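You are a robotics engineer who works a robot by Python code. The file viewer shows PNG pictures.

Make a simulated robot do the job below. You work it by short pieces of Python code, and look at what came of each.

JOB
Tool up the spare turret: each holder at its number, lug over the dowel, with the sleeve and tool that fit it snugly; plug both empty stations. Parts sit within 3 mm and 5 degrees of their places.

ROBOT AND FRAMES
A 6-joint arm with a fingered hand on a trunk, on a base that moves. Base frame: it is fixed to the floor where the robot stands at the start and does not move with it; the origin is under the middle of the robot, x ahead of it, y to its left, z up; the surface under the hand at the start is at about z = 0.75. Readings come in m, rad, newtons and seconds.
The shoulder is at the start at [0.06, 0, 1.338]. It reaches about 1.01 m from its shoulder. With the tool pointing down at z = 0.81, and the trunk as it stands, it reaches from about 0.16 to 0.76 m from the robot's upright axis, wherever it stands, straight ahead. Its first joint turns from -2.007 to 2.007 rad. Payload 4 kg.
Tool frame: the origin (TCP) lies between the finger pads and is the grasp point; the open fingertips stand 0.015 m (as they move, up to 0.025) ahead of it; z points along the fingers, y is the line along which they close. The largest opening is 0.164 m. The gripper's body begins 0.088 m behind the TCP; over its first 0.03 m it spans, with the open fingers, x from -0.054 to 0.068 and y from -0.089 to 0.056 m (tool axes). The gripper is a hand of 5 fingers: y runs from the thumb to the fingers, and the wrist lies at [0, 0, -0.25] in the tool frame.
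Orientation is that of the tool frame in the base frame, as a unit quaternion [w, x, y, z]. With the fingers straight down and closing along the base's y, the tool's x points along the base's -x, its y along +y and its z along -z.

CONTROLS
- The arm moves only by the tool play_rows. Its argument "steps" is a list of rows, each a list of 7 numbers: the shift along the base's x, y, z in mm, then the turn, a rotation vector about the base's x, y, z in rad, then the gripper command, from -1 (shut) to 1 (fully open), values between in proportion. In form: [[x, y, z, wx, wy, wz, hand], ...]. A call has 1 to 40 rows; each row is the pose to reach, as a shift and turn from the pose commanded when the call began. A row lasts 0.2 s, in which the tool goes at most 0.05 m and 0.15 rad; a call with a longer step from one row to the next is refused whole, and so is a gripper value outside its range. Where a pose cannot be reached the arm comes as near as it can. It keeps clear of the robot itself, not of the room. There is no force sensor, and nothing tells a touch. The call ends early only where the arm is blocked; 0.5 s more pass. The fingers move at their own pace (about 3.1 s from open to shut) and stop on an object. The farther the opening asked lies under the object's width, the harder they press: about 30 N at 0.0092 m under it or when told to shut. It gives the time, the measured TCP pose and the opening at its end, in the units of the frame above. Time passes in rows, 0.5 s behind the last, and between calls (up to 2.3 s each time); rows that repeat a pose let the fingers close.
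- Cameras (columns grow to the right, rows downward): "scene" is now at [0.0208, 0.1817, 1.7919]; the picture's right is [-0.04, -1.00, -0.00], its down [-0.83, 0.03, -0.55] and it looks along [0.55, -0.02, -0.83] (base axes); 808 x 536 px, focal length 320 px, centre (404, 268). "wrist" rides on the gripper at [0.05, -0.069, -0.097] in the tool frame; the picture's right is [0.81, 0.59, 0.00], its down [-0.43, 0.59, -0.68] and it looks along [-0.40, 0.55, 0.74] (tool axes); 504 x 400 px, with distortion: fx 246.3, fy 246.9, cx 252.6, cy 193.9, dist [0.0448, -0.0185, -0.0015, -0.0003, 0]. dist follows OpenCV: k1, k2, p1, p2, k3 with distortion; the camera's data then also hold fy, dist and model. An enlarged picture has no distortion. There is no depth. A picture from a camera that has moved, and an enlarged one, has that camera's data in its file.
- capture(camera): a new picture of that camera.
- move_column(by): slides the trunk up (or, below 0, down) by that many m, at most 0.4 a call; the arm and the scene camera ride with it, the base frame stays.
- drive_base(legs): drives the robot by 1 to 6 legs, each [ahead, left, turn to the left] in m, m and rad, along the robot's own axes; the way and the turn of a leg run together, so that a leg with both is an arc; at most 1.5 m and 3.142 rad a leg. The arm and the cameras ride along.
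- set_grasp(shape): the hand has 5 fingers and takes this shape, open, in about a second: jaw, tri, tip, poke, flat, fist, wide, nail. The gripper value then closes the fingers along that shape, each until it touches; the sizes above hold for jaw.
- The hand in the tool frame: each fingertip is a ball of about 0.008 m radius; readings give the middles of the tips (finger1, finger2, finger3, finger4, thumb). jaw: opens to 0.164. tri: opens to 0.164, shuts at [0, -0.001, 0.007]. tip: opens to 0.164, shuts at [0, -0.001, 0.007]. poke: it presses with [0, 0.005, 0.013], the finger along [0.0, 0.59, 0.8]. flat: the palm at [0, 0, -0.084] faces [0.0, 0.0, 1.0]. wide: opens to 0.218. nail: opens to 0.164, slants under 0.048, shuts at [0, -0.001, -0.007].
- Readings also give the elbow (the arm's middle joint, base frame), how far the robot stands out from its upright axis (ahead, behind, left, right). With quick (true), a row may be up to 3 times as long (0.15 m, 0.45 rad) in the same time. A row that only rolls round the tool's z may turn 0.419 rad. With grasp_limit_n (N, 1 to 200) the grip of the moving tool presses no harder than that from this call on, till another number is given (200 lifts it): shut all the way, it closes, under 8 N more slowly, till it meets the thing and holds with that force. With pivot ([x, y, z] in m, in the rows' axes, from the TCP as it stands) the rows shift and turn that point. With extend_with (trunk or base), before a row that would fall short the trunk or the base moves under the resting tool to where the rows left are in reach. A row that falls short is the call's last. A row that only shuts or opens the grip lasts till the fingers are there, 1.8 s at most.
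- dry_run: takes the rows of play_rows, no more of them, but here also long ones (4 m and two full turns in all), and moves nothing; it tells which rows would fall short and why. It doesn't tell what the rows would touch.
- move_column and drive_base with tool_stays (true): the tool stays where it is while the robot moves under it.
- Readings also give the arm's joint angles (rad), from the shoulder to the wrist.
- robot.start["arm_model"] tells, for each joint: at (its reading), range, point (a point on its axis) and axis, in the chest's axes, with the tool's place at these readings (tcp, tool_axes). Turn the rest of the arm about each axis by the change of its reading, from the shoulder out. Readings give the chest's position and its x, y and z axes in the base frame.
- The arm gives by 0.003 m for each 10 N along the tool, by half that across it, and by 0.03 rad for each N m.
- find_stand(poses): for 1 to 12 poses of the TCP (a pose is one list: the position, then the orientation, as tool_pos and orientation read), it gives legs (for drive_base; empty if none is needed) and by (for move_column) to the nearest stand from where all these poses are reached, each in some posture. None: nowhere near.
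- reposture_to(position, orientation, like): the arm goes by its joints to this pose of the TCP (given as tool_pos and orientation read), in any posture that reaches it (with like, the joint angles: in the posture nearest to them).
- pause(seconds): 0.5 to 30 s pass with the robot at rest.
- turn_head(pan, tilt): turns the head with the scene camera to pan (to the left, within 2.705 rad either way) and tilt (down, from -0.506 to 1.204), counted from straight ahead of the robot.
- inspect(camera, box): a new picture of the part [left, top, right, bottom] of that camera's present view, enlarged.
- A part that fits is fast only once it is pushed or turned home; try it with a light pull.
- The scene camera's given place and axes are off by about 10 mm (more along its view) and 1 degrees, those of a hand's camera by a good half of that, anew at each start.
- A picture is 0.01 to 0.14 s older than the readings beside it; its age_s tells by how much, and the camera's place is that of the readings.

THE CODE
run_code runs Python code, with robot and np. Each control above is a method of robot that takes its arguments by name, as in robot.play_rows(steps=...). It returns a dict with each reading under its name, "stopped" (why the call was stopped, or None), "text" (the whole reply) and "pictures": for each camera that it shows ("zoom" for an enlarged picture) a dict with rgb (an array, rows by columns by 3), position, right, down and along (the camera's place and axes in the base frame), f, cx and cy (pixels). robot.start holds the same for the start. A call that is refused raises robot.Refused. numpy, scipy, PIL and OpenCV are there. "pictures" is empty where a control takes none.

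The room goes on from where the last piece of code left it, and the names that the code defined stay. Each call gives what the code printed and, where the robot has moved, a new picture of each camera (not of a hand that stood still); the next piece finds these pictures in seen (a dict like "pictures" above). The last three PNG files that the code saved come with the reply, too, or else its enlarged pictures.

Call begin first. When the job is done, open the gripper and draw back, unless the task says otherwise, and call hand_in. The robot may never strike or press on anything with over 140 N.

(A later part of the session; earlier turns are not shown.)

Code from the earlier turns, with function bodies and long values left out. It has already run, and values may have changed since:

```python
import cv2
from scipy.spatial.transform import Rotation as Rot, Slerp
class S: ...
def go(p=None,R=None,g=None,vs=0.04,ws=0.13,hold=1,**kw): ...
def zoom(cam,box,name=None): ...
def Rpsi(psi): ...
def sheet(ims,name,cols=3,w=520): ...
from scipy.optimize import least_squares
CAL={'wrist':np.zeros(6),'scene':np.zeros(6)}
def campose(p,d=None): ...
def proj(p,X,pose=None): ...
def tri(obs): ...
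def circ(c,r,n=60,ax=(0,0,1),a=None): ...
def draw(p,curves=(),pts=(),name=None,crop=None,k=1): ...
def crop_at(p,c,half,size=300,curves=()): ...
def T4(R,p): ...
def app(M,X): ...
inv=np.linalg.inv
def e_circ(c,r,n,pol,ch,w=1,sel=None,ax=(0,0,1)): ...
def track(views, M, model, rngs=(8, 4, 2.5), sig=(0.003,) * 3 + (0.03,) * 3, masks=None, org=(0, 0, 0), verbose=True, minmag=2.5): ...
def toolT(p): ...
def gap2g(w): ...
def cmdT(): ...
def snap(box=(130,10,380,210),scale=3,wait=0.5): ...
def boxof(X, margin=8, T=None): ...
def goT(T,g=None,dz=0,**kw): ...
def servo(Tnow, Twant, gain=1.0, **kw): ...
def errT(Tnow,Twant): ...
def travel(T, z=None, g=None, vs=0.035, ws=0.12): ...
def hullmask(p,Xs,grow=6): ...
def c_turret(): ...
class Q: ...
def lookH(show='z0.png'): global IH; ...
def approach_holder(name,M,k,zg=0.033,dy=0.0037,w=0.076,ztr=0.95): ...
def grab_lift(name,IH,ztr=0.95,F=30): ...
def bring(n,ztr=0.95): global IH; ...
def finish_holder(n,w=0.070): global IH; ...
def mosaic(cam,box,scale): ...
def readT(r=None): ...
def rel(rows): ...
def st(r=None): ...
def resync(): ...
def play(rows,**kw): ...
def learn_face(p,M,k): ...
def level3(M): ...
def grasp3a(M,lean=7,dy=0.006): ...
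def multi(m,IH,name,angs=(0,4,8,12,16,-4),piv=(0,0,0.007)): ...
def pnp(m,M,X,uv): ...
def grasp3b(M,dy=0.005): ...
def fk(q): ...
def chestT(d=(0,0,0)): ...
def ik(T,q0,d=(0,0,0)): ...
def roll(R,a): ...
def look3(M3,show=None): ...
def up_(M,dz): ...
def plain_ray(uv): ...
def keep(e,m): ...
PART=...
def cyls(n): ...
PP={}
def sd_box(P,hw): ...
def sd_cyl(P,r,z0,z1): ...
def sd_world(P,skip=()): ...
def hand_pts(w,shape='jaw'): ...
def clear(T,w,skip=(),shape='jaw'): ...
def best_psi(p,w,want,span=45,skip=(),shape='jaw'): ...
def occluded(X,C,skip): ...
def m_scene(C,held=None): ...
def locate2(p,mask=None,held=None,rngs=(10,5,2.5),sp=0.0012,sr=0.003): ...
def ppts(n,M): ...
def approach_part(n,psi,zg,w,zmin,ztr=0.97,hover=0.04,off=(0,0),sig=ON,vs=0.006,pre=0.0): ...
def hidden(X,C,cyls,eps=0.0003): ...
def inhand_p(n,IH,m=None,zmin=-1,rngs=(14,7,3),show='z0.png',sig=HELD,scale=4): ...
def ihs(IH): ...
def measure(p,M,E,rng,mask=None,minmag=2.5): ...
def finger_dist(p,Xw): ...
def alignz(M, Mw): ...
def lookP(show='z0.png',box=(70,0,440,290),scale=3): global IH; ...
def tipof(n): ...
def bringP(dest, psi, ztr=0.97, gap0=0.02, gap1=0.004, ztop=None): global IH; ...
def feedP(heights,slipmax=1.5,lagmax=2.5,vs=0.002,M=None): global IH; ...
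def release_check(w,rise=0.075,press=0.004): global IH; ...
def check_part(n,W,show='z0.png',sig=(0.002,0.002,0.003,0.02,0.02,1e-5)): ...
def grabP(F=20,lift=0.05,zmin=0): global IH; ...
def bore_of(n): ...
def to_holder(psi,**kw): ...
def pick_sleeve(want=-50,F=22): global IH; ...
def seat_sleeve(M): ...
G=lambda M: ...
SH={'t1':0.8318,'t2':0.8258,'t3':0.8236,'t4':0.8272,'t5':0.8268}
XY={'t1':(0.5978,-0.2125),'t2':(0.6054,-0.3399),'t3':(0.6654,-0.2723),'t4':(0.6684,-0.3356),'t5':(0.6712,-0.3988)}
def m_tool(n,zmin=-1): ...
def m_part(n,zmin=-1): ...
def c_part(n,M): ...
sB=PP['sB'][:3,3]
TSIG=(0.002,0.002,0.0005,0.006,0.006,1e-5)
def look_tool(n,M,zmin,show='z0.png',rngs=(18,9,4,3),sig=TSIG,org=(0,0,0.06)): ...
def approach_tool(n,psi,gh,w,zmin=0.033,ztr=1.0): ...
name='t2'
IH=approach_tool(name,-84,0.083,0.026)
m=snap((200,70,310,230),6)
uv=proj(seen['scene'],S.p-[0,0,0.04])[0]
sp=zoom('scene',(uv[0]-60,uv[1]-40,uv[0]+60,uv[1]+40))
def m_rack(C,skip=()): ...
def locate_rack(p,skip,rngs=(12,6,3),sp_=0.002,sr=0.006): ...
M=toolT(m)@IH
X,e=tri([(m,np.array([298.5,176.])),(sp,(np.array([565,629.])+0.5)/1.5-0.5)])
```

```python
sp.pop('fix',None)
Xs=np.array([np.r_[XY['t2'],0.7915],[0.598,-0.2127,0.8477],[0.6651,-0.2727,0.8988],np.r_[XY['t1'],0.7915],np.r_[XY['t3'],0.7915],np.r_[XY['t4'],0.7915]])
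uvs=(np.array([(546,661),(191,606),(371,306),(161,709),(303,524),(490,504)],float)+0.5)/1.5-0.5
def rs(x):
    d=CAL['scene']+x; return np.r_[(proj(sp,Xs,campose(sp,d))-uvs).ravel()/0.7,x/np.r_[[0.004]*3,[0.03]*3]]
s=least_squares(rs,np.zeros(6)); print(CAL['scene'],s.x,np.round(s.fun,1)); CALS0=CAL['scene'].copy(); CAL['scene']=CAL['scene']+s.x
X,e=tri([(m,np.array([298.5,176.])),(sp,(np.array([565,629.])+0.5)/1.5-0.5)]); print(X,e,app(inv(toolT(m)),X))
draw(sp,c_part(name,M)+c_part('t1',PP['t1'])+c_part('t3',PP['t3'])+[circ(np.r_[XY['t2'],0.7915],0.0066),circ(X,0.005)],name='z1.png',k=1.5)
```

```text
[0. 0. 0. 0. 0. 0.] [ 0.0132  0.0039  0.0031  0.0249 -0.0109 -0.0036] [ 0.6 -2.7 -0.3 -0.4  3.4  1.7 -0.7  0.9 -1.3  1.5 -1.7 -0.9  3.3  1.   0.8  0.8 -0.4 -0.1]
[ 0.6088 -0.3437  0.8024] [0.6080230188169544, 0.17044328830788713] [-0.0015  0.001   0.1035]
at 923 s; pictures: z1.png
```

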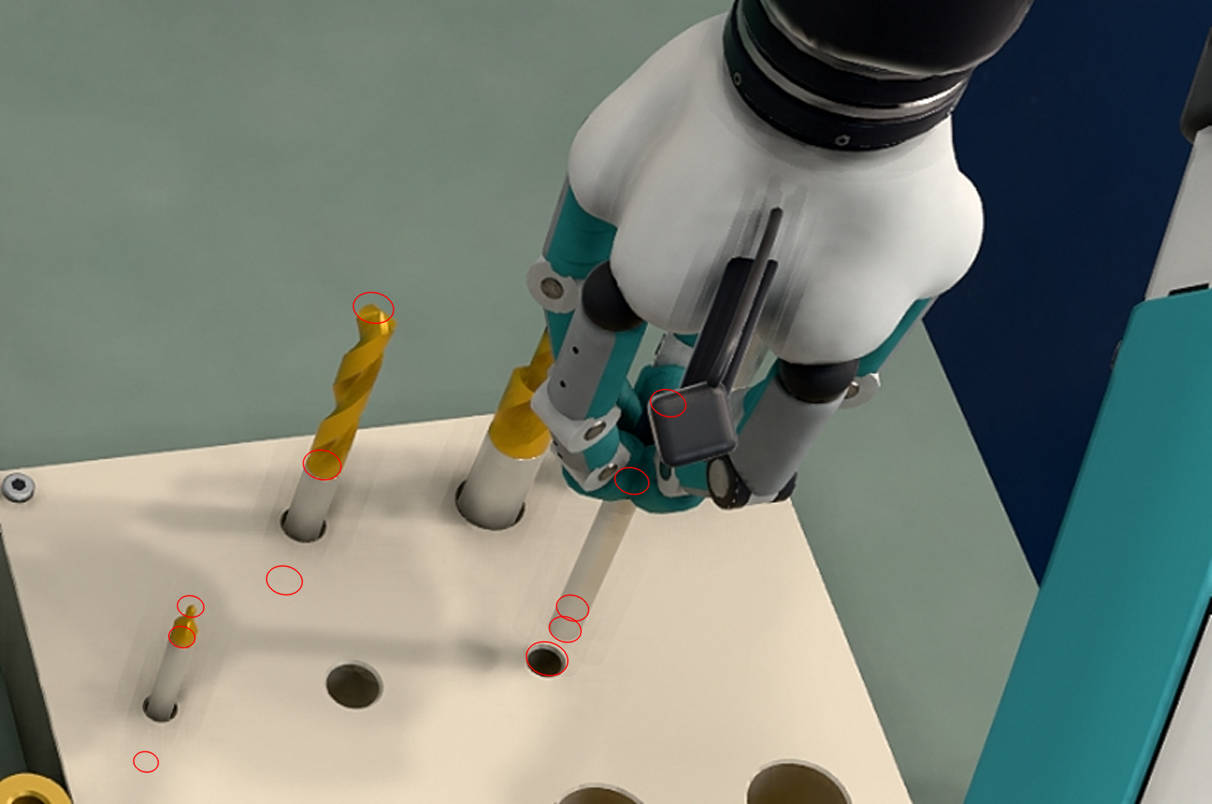

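```python
CAL['scene']=CALS0.copy()
def rs(x):
    d=CAL['scene']+x; return np.r_[(proj(sp,Xs,campose(sp,d))-uvs).ravel()/0.7,x/np.r_[[0.012]*3,[0.03]*3]]
s=least_squares(rs,np.zeros(6)); print(s.x,np.round(s.fun,1)); CAL['scene']=CAL['scene']+s.x
# the tools reach deeper into the rack than assumed
def lengthen(k,dl):
    d=PART[k]; d['Ls']+=dl; d['Lt']+=dl; d['cyl']=[(r,z0+dl*(z0>0),z1+dl) for r,z0,z1 in d['cyl']]
    if 'head' in d: d['head']=(d['head'][0],d['head'][1]+dl,d['head'][2]+dl)
    PP[k]=PP[k]@T4(np.eye(3),[0,0,-dl])
for k in SH: lengthen(k,0.010)
IH=IH@T4(np.eye(3),[0,0,-0.010]); Z0=0.7515
go(np.r_[S.p[:2],1.03],vs=0.012)
travel(T4(Rpsi(54),np.r_[sB[:2],1.03]),z=1.03,vs=0.02,ws=0.1)
go(np.r_[sB[:2],0.94],vs=0.012)
print(np.round(S.last['joint angles'],2),S.last['finger_gap'],np.round(np.array(S.last['fingertips'])*1000,1).tolist())
m=snap((170,40,340,240),5); M=toolT(m)@IH; draw(m,c_part(name,M)+c_part('sB',PP['sB']),name='z0.png')
def ssnap(c,hw=66,hh=44,scale=6):
    p=robot.capture(camera='scene')['pictures']['scene']; p['cam']='scene'; uv=proj(p,c)[0]; return mosaic('scene',(uv[0]-hw,uv[1]-hh,uv[0]+hw,uv[1]+hh),scale)
sp=ssnap(sB+[0,0.03,0.04]); draw(sp,c_part(name,M)+c_part('sB',PP['sB'])+c_part('sA',PP['sA'])+c_part('p2',PP['p2']),name='z1.png',k=1.5)
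```

```text
[ 0.0198  0.0071  0.0014  0.0276 -0.0173 -0.005 ] [ 1.  -2.6 -1.4 -1.   2.4  1.5 -0.8  0.7 -0.6  1.8 -0.7 -0.4  1.7  0.6  0.1  0.9 -0.6 -0.2]
[ 0.06  0.51  0.    2.01 -0.    0.62 -2.57] 0.0057 [[9.3, -2.8, 6.8], [5.3, 8.4, 4.7], [-5.4, 6.5, 5.6], [-9.2, -2.9, 7.6], [-0.3, -8.8, 4.7]]
at 935 s; pictures: scene, wrist, z0.png, z1.png
```

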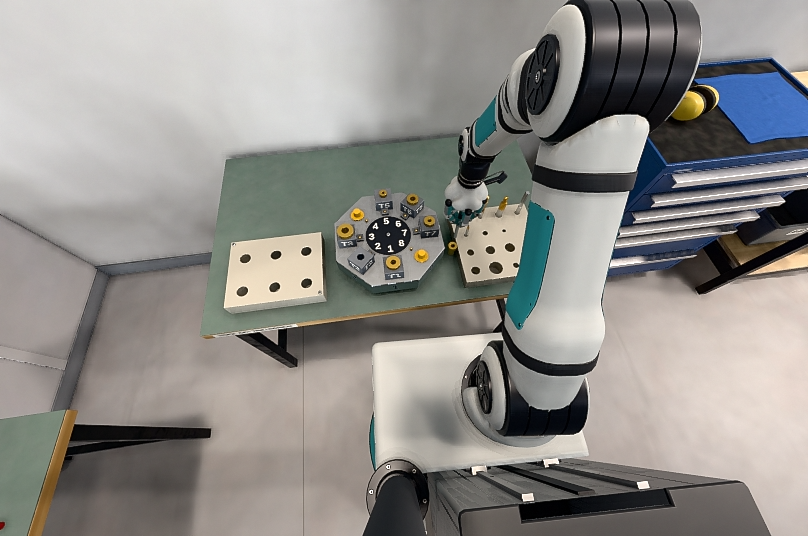

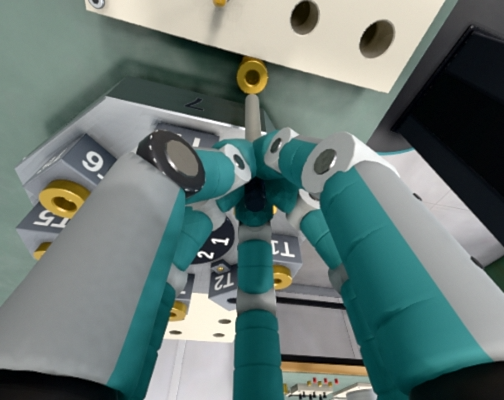

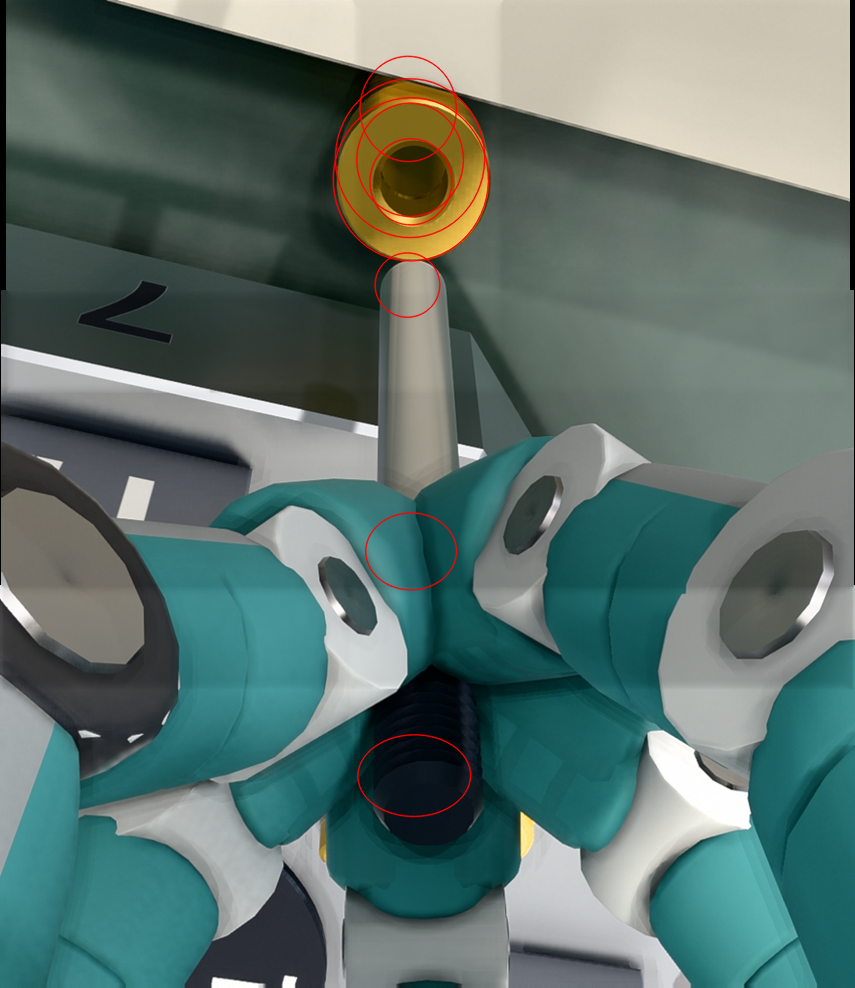

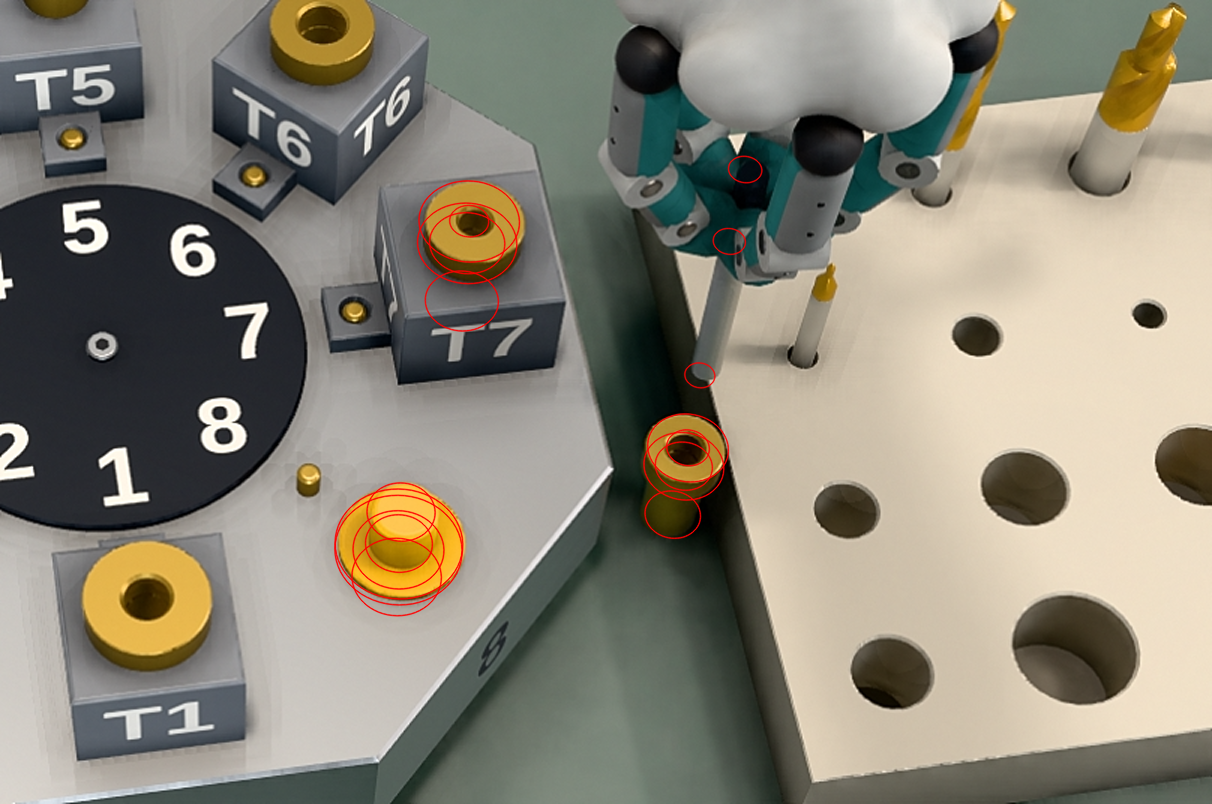

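```python
def handmask(p,T,extra=()):
    P,Rr=hand_pts(max(S.last['finger_gap'],0.004),S.last['shape']); Pw=app(T,P); mk=np.zeros(p['rgb'].shape[:2],np.uint8); C,Rc=campose(p)
    Pw=np.r_[Pw,app(T,np.array([[0,0,-z] for z in np.arange(0.10,0.4,0.02)]))]; Rr=np.r_[Rr,[0.06]*15]
    for X,r in zip(Pw,Rr):
        uv=proj(p,X)[0]; cv2.circle(mk,(int(uv[0]),int(uv[1])),int((r+0.003)*p['f']/((X-C)@Rc[:,2])),1,-1)
    return mk>0
def fix_to(p,M,n,zmin,rngs=(12,6,3),sig=(0.002,0.002,0.0007,0.002,0.002,1e-5),mask=None):
    # shifts the picture's camera so that the part n is seen at M
    p.pop('fix',None); Mf=track(p,M,m_part(n,zmin),rngs,sig=sig,masks=mask); C,Rc=campose(p); D=M@inv(Mf)
    p['fix']=np.r_[app(D,C)-C,Rot.from_matrix(D[:3,:3]).as_rotvec()]
T=toolT(m); hm=handmask(sp,T)
locate2(sp,hm,'t2',rngs=(4,2.5,1.5),sp=0.008,sr=0.01); print(sp['fix'])
MB=track(sp,T4(np.eye(3),[*sB[:2],0.7835]),m_part('sB',-1),(4,2,1.5),sig=(0.002,0.002,0.0003,0.002,0.002,1e-5)); print(MB[:3,3]); PP['sB']=T4(np.eye(3),MB[:3,3]); MB=PP['sB']
fix_to(m,MB,'sB',0.010); T=toolT(m); print(errT(T,cmdT()))
def m_shank(n,zmin=-1):
    f=m_tool(n,zmin); return lambda C:f(C)[:1]
M=T@IH; org=app(inv(IH),[0,0,0.007])
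M=track([m,sp],M,m_shank(name),(10,5,2.5),sig=(0.0015,0.0015,0.006,0.04,0.04,1e-5),org=org,masks=[None,hm]); IHn=inv(T)@M; print(ihs(IHn),np.round(app(IHn,org)*1000,1))
draw(m,c_part(name,M)+c_part('sB',MB),S.ms[0][1][S.inl[:len(S.ms[0][1])]],name='z0.png'); draw(sp,c_part(name,M)+c_part('sB',MB),S.ms[1][1][S.inl[len(S.ms[0][1]):]],name='z1.png',k=4,crop=(400,130,560,370))
```

```text
fit n 1101 inl 1101 med 0.08 d [ -9.16 -10.89  -2.  ] [ 0.75 -0.63 -0.08] sd [2.8  3.53 3.68] [0.23 0.23 0.09]
[ 0.0092  0.0109  0.0018 -0.0132  0.011   0.0014]
  fit n 286 inl 279 med 0.08 d [-0.48  1.49 -0.02] [ 0.02 -0.01  0.  ] sd [0.31 0.21 0.3 ] [0.11 0.11 0.  ]
[ 0.5612 -0.1631  0.7835]
  fit n 137 inl 125 med 0.26 d [-0.17 -1.15 -0.35] [-0.01 -0.   -0.  ] sd [0.1  0.21 0.61] [0.11 0.11 0.  ]
(array([1.17, 2.77, 0.66]), array([-0.04,  0.04, -0.11]))
  fit n 418 inl 396 med 0.13 d [0.15 1.25 4.06] [-0.08  0.24 -0.  ] sd [0.53 0.3  0.55] [0.23 0.4  0.  ]
origin [ 1.42 -0.07 96.08] tilt [-0.1   0.08] [1.2 0.3 2.9]
at 935 s; pictures: z0.png, z1.png
```

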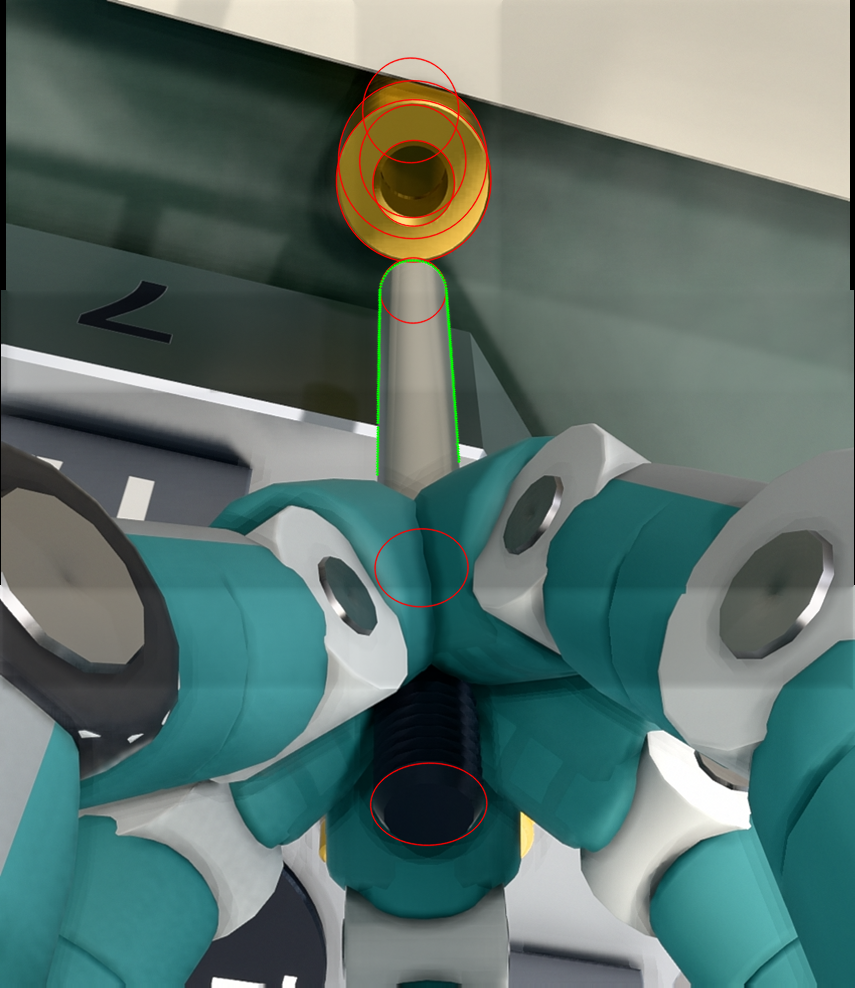

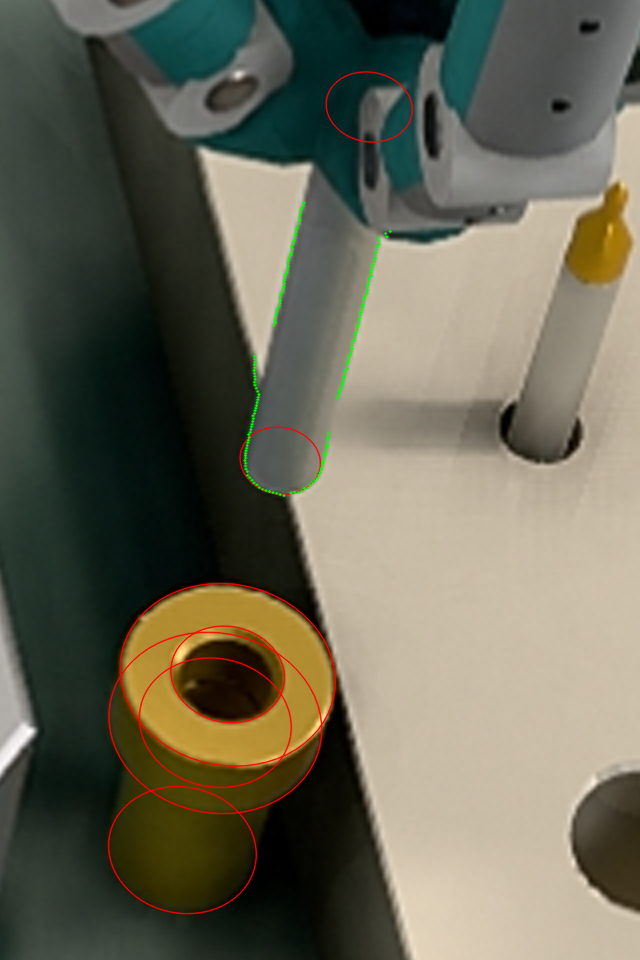

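```python
IH=IHn; CAL['scene']=CAL['scene']+np.r_[campose(sp)[1].T@sp['fix'][:3],campose(sp)[1].T@sp['fix'][3:]]
def look2(zhide=None,sl='sB',free=False,show=True,sigz=0.001,sgt=0.03):
    # tool and sleeve from both cameras; the scene picture is registered on the turret
    global IH
    with Q():
        m=snap((170,40,340,240),5); T=toolT(m); M=T@IH; MB=PP[sl]
        sp=ssnap(MB[:3,3]+[0,0.03,0.04]); hm=handmask(sp,T)
        zmin=-1 if zhide is None else zhide-M[2,3]
        tm=lambda p,M:hullmask(p,[app(M,np.r_[circ([0,0,max(zmin,0)],PART[name]['r']),circ([0,0,PART[name]['Lt']],PART[name]['r'])])],int(p['f']/((M[:3,3]-campose(p)[0])@campose(p)[1][:,2])*0.001)+1)
        locate2(sp,hm|tm(sp,M),name,rngs=(3,2,1.5),sp=0.002,sr=0.003); ns=S.inl.sum()
        MB=track(sp,MB,m_part(sl,-1),(7,4,2,1.5) if free else (3,2,1.5),sig=(0.003,0.003,0.0003)+((0.04,0.04) if free else (0.002,0.002))+(1e-5,),masks=hm|tm(sp,M),org=(0,0,-0.033)); nb=S.inl.sum()
        fix_to(m,MB,sl,0.010,rngs=(16,8,4,3),mask=tm(m,M),sig=(0.003,0.003,0.0007,0.002,0.002,1e-5)); nw=S.inl.sum(); T=toolT(m); org=app(inv(IH),[0,0,0.007])
        M=track([m,sp],T@IH,m_tool(name,zmin+0.004 if zmin>0 else -1),(14,7,4,2.5),sig=(0.001,0.001,sigz,sgt,sgt,1e-5),org=org,masks=[None,hm]); IH=inv(T)@M; PP[sl]=MB
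    n0=len(S.ms[0][1])
    print('  n',ns,nb,nw,S.inl.sum(),'sleeve',np.round(MB[:3,3],4),np.round(np.degrees(MB[:2,2]),1),'tool',np.round((M[:3,3]-MB[:3,3])*1000,1),np.round(np.degrees(M[:2,2]),1),'|',ihs(IH),'hand',errT(T,cmdT())[0])
    if show:
        a=draw(crop_at(m,app(MB,[0,0,0.03]),0.045,700),c_part(name,M)+c_part(sl,MB)); b=draw(crop_at(sp,app(MB,[0,0,0.015]),0.055,700),c_part(name,M)+c_part(sl,MB)); sheet([a,b],'z0.png',2,700)
    S.m,S.sp=m,sp
    return M,MB
tipw=MB[:3,3]+[0,0,0.012+0.006]
go(S.p+(tipw-M[:3,3]),vs=0.006)
M,MB=look2()
```

```text
n 1076 256 94 416 sleeve [ 0.5613 -0.1632  0.7835] [-0. -0.] tool [ 0.  -0.5 17.8] [0.2 0.1] | origin [ 1.26  0.56 96.63] tilt [-0.24 -0.07] hand [1.69 1.52 1.03]
at 938 s; pictures: scene, wrist, z0.png
```

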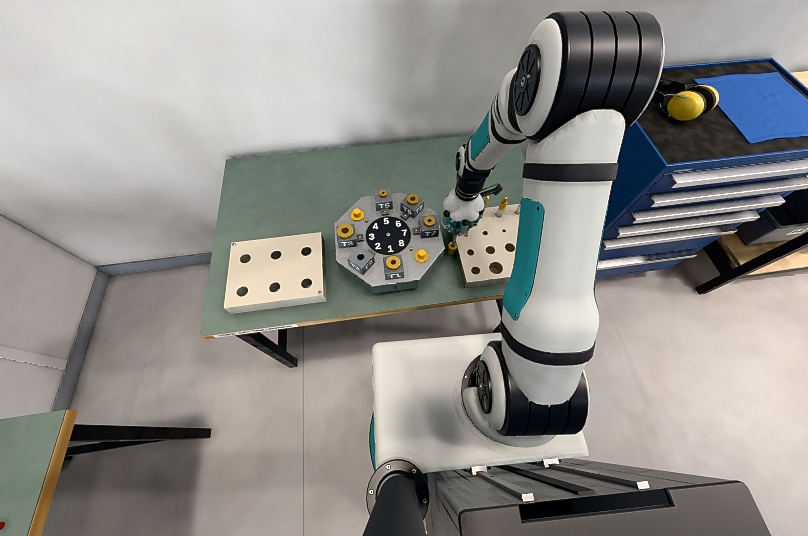

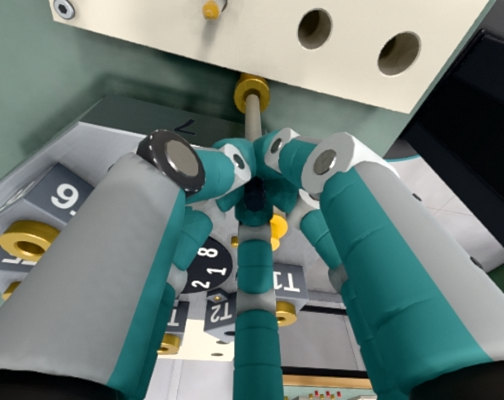

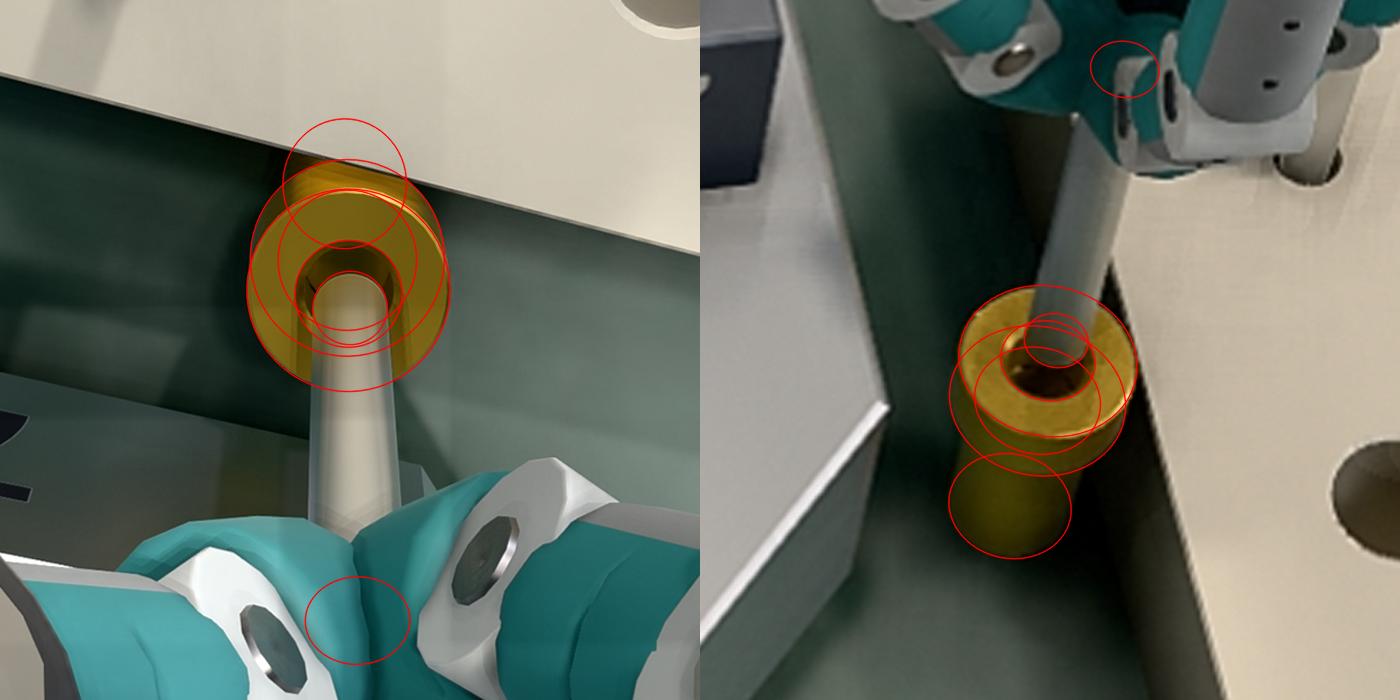

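```python
go(S.p+[0,0.0003,-0.024],vs=0.003); M,MB=look2(zhide=0.7955,free=True)
if abs(IH[2,3]-0.0963)<0.002 and not S.stopped:
    go(S.p+[0,0,-0.018],vs=0.002); M,MB=look2(zhide=0.7955,free=True)
print(S.p,clear(cmdT(),0.006,skip=['sB','t2']))
q=np.array(S.last['joint angles'])
for spot in ([0.47,-0.142],[0.46,-0.139],[0.45,-0.137],[0.44,-0.134]):
    a=[(round(float(clear(T4(Rpsi(ps),[*spot,0.7835+0.016]),0.040,skip=['sB','t2'])[0])*1000,1),ps) for ps in range(-120,-47,4)]
    print(spot,max(a),[np.round(ik(T4(Rpsi(54),[*spot,z]),q)[0],2).tolist() for z in (0.855,0.93)])
```

```text
n 1075 249 92 212 sleeve [ 0.5612 -0.1633  0.7835] [-0.4 -0.5] tool [-0.8 -0.7 -6.6] [0.3 0.1] | origin [ 1.13  0.82 96.72] tilt [-0.23 -0.16] hand [0.92 0.68 0.73]
  n 1073 233 74 105 sleeve [ 0.5612 -0.1633  0.7835] [-0.4 -0.4] tool [ -1.2  -0.3 -25.6] [0.4 0.2] | origin [ 1.25  0.89 96.83] tilt [-0.34 -0.15] hand [ 0.65  1.14 -0.23]
[ 0.5609 -0.1643  0.8549] (np.float64(0.022141233482646204), 'T7')
[0.47, -0.142] (0.4, -112) [[0.02, 0.58, 0.0, 2.27, 0.0, 0.29, -2.54], [0.02, 0.37, 0.0, 2.31, 0.0, 0.47, -2.54]]
[0.46, -0.139] (3.8, -112) [[0.01, 0.57, 0.0, 2.3, 0.0, 0.27, -2.53], [0.01, 0.35, 0.0, 2.34, 0.0, 0.45, -2.53]]
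[0.45, -0.137] (8.0, -112) [[0.01, 0.56, 0.0, 2.33, 0.0, 0.25, -2.53], [0.01, 0.33, 0.0, 2.37, 0.0, 0.44, -2.53]]
[0.44, -0.134] (11.6, -112) [[-0.0, 0.55, 0.0, 2.36, 0.0, 0.24, -2.52], [-0.0, 0.32, 0.0, 2.4, 0.0, 0.43, -2.52]]
at 944 s; pictures: scene, wrist, z0.png
```

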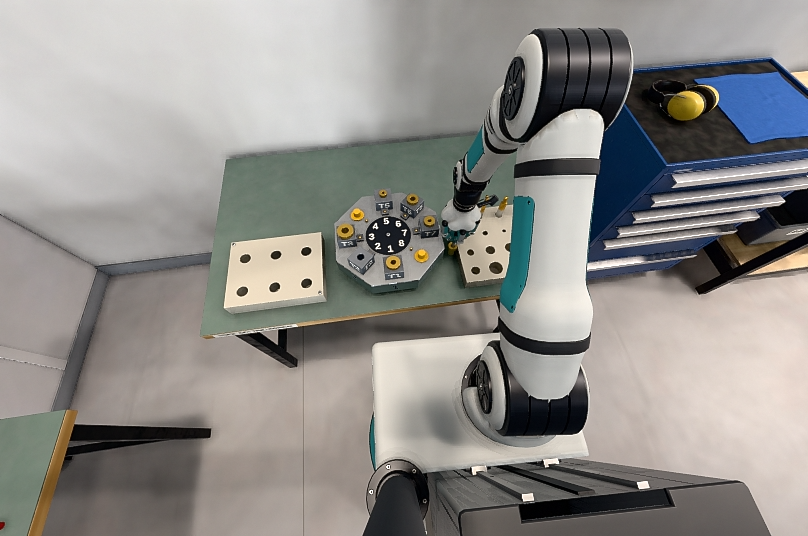

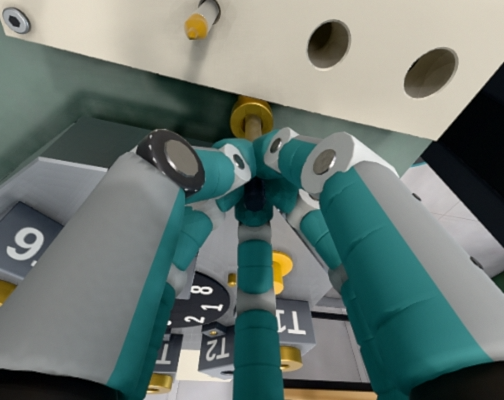

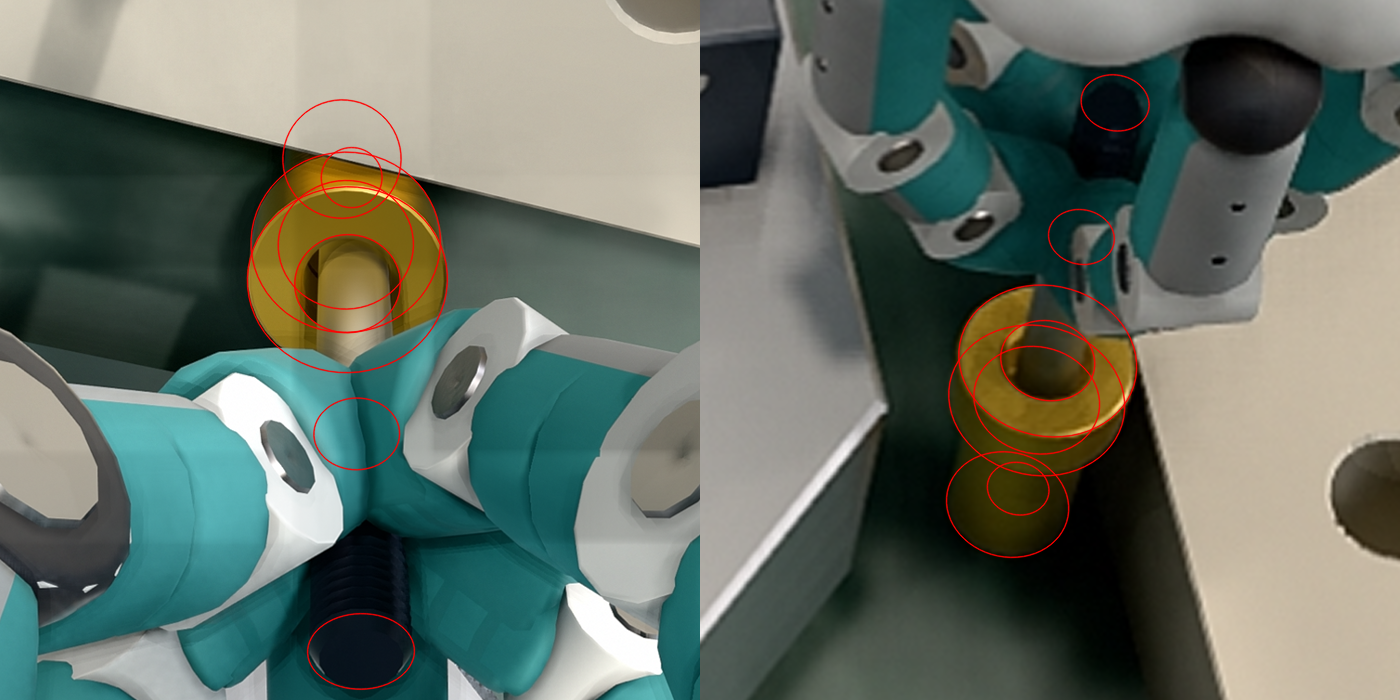

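```python
best=[]
for x in (0.44,0.445,0.45):
  for y in np.arange(-0.16,-0.125,0.005):
    a=[(round(float(clear(T4(Rpsi(ps),[x,y,0.7835+0.016]),0.040,skip=['sB','t2'])[0])*1000,1),ps) for ps in range(-120,-47,6)]
    best.append((max(a),x,round(y,3)))
print(sorted(best)[::-1][:8])
def drag(d,vs=0.0015):
    global M,MB
    go(S.p+np.r_[d,0],vs=vs); PP['sB']=T4(PP['sB'][:3,:3],PP['sB'][:3,3]+np.r_[d,0]*S.follow); M,MB=look2(zhide=0.7955,free=True)
S.follow=0.85; drag(np.array([-0.015,0.002]))
```

```text
[((13.2, -108), 0.44, np.float64(-0.14)), ((12.9, -114), 0.44, np.float64(-0.135)), ((11.4, -114), 0.445, np.float64(-0.14)), ((10.5, -102), 0.44, np.float64(-0.145)), ((10.4, -114), 0.45, np.float64(-0.14)), ((10.1, -114), 0.445, np.float64(-0.135)), ((9.7, -114), 0.44, np.float64(-0.13)), ((8.9, -102), 0.445, np.float64(-0.145))]
  n 1041 146 21 89 sleeve [ 0.5526 -0.1649  0.7835] [ 1.8 -1.6] tool [ -8.2   1.9 -25.9] [ 0.4 -0.1] | origin [ 0.57  1.44 97.02] tilt [-0.01 -0.37] hand [ 0.27 -0.9  -0.31]
at 947 s; pictures: scene, wrist, z0.png
```

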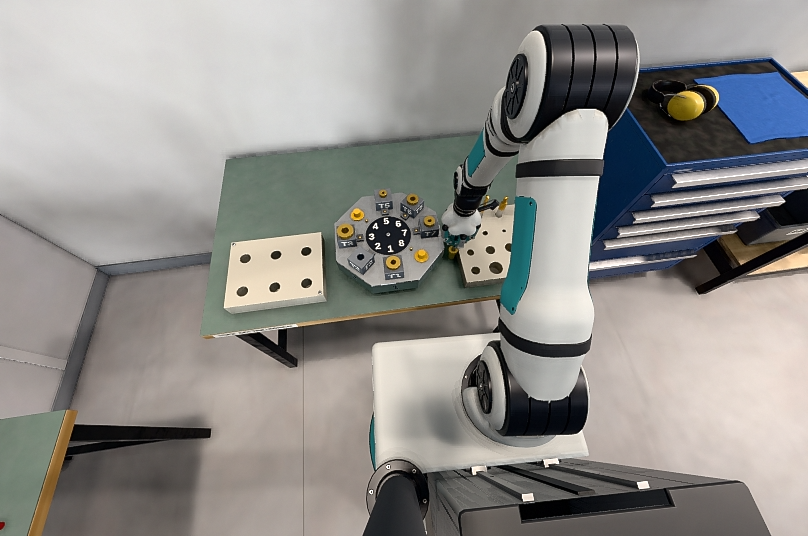

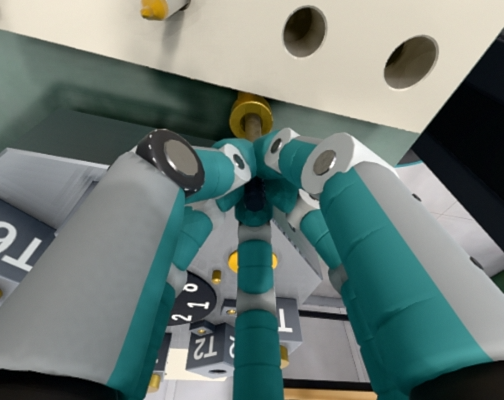

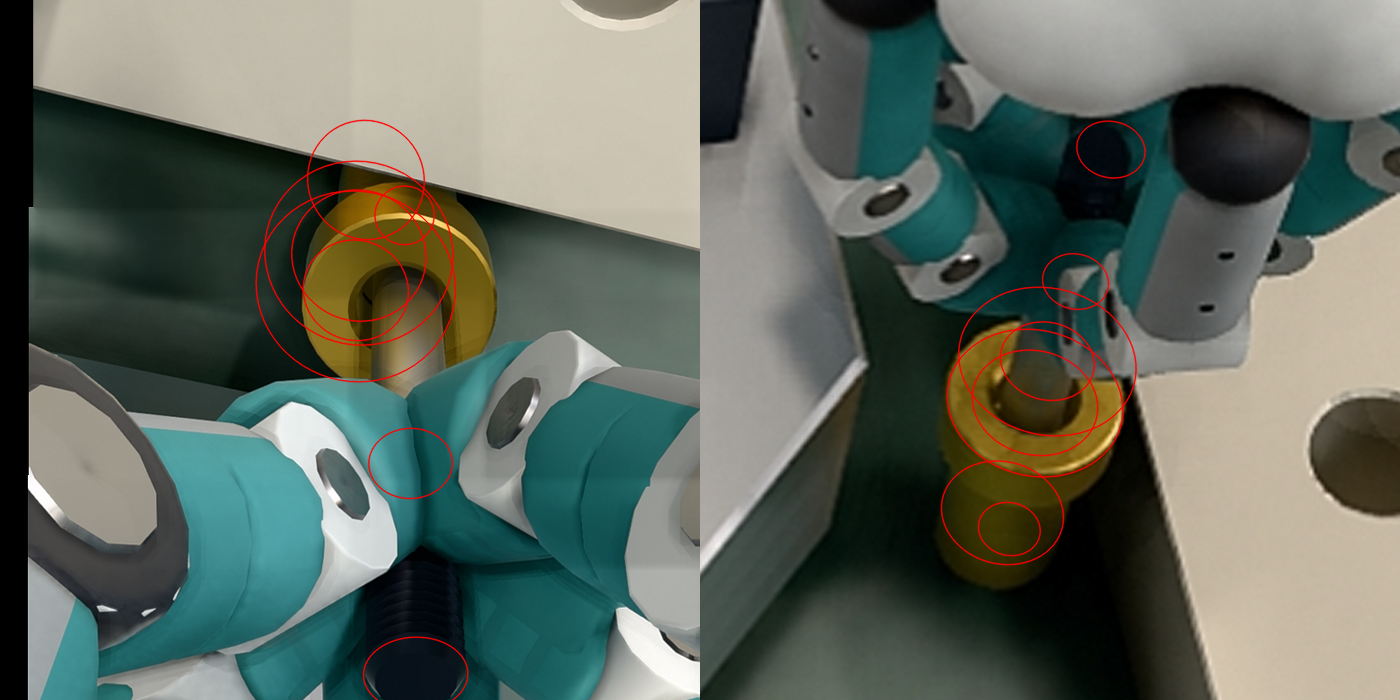

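```python
IH=IHn.copy(); IH[2,3]=0.0967
def drag(d,vs=0.0015):
    global M,MB
    if np.linalg.norm(d)>0: go(S.p+np.r_[d,0],vs=vs)
    m=snap((200,60,310,200),5); c=app(toolT(m)@IH,[0,0,0.03])
    with Q(): Mi=track(m,T4(np.eye(3),[c[0]+0.001,c[1],0.7835]),m_part('sB',0.010),(24,12,6,3),sig=(0.003,0.003,0.0003,0.002,0.002,1e-5))
    PP['sB']=T4(np.eye(3),Mi[:3,3]+[0.0005,0.001,0]); M,MB=look2(zhide=0.7955,free=False)
drag(np.zeros(2))
drag(np.array([-0.030,0.003]))
```

```text
n 1041 228 71 104 sleeve [ 0.5469 -0.1623  0.7834] [-0. -0.] tool [ -1.4   0.3 -25.2] [0.3 0.1] | origin [ 1.11  0.67 96.63] tilt [-0.14 -0.14] hand [ 1.02  0.98 -0.05]
  n 812 217 81 98 sleeve [ 0.5174 -0.1587  0.7834] [-0. -0.] tool [ -1.5   0.7 -24.8] [ 0.1 -0. ] | origin [ 0.56  0.68 96.71] tilt [ 0.09 -0.11] hand [1.14 1.51 0.39]
at 954 s; pictures: scene, wrist, z0.png
```

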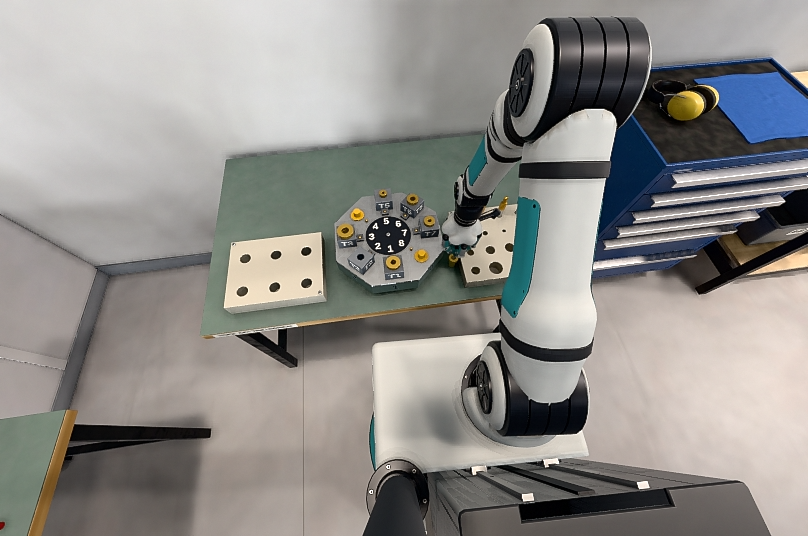

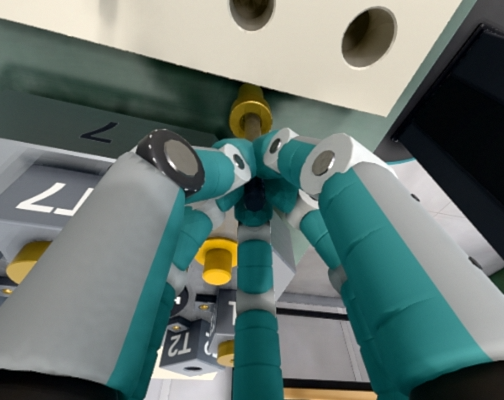

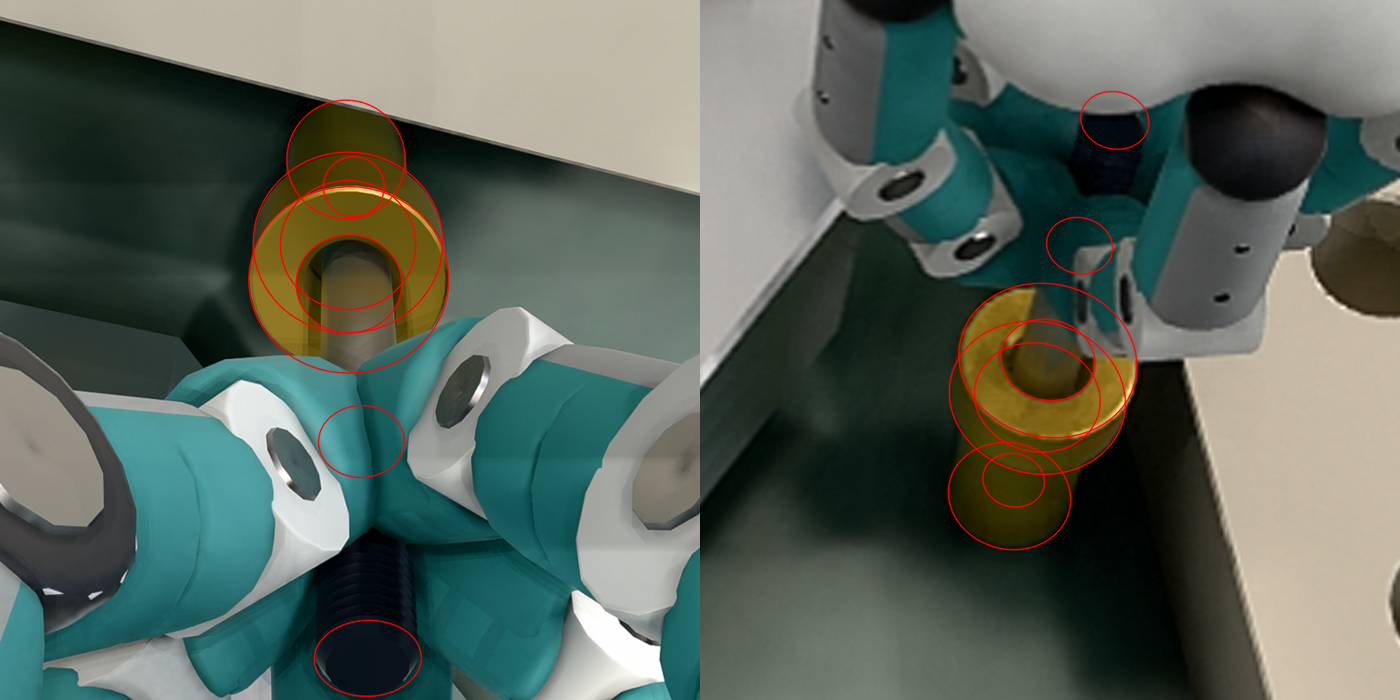

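```python
goal=np.array([0.443,-0.140]); d=goal-PP['sB'][:2,3]
drag(d/2); d=goal-PP['sB'][:2,3]; drag(d)
ed=np.array([[0.404,-0.2,0.7505],[0.404,-0.05,0.7505]]); draw(S.sp,c_part('sB',PP['sB'])+[ed],name='z1.png',k=1.2)
```

```text
n 656 211 88 96 sleeve [ 0.4809 -0.1495  0.7834] [-0. -0.] tool [ -1.5   0.7 -24.5] [ 0.1 -0.2] | origin [ 0.43  1.06 96.77] tilt [ 0.12 -0.26] hand [1.8  1.   0.84]
  n 449 177 71 88 sleeve [ 0.4428 -0.1404  0.7835] [-0. -0.] tool [ -1.5   1.3 -25. ] [ 0.  -0.1] | origin [ 0.39  0.87 96.79] tilt [ 0.14 -0.11] hand [1.49 1.19 0.34]
at 968 s; pictures: scene, wrist, z0.png, z1.png
```

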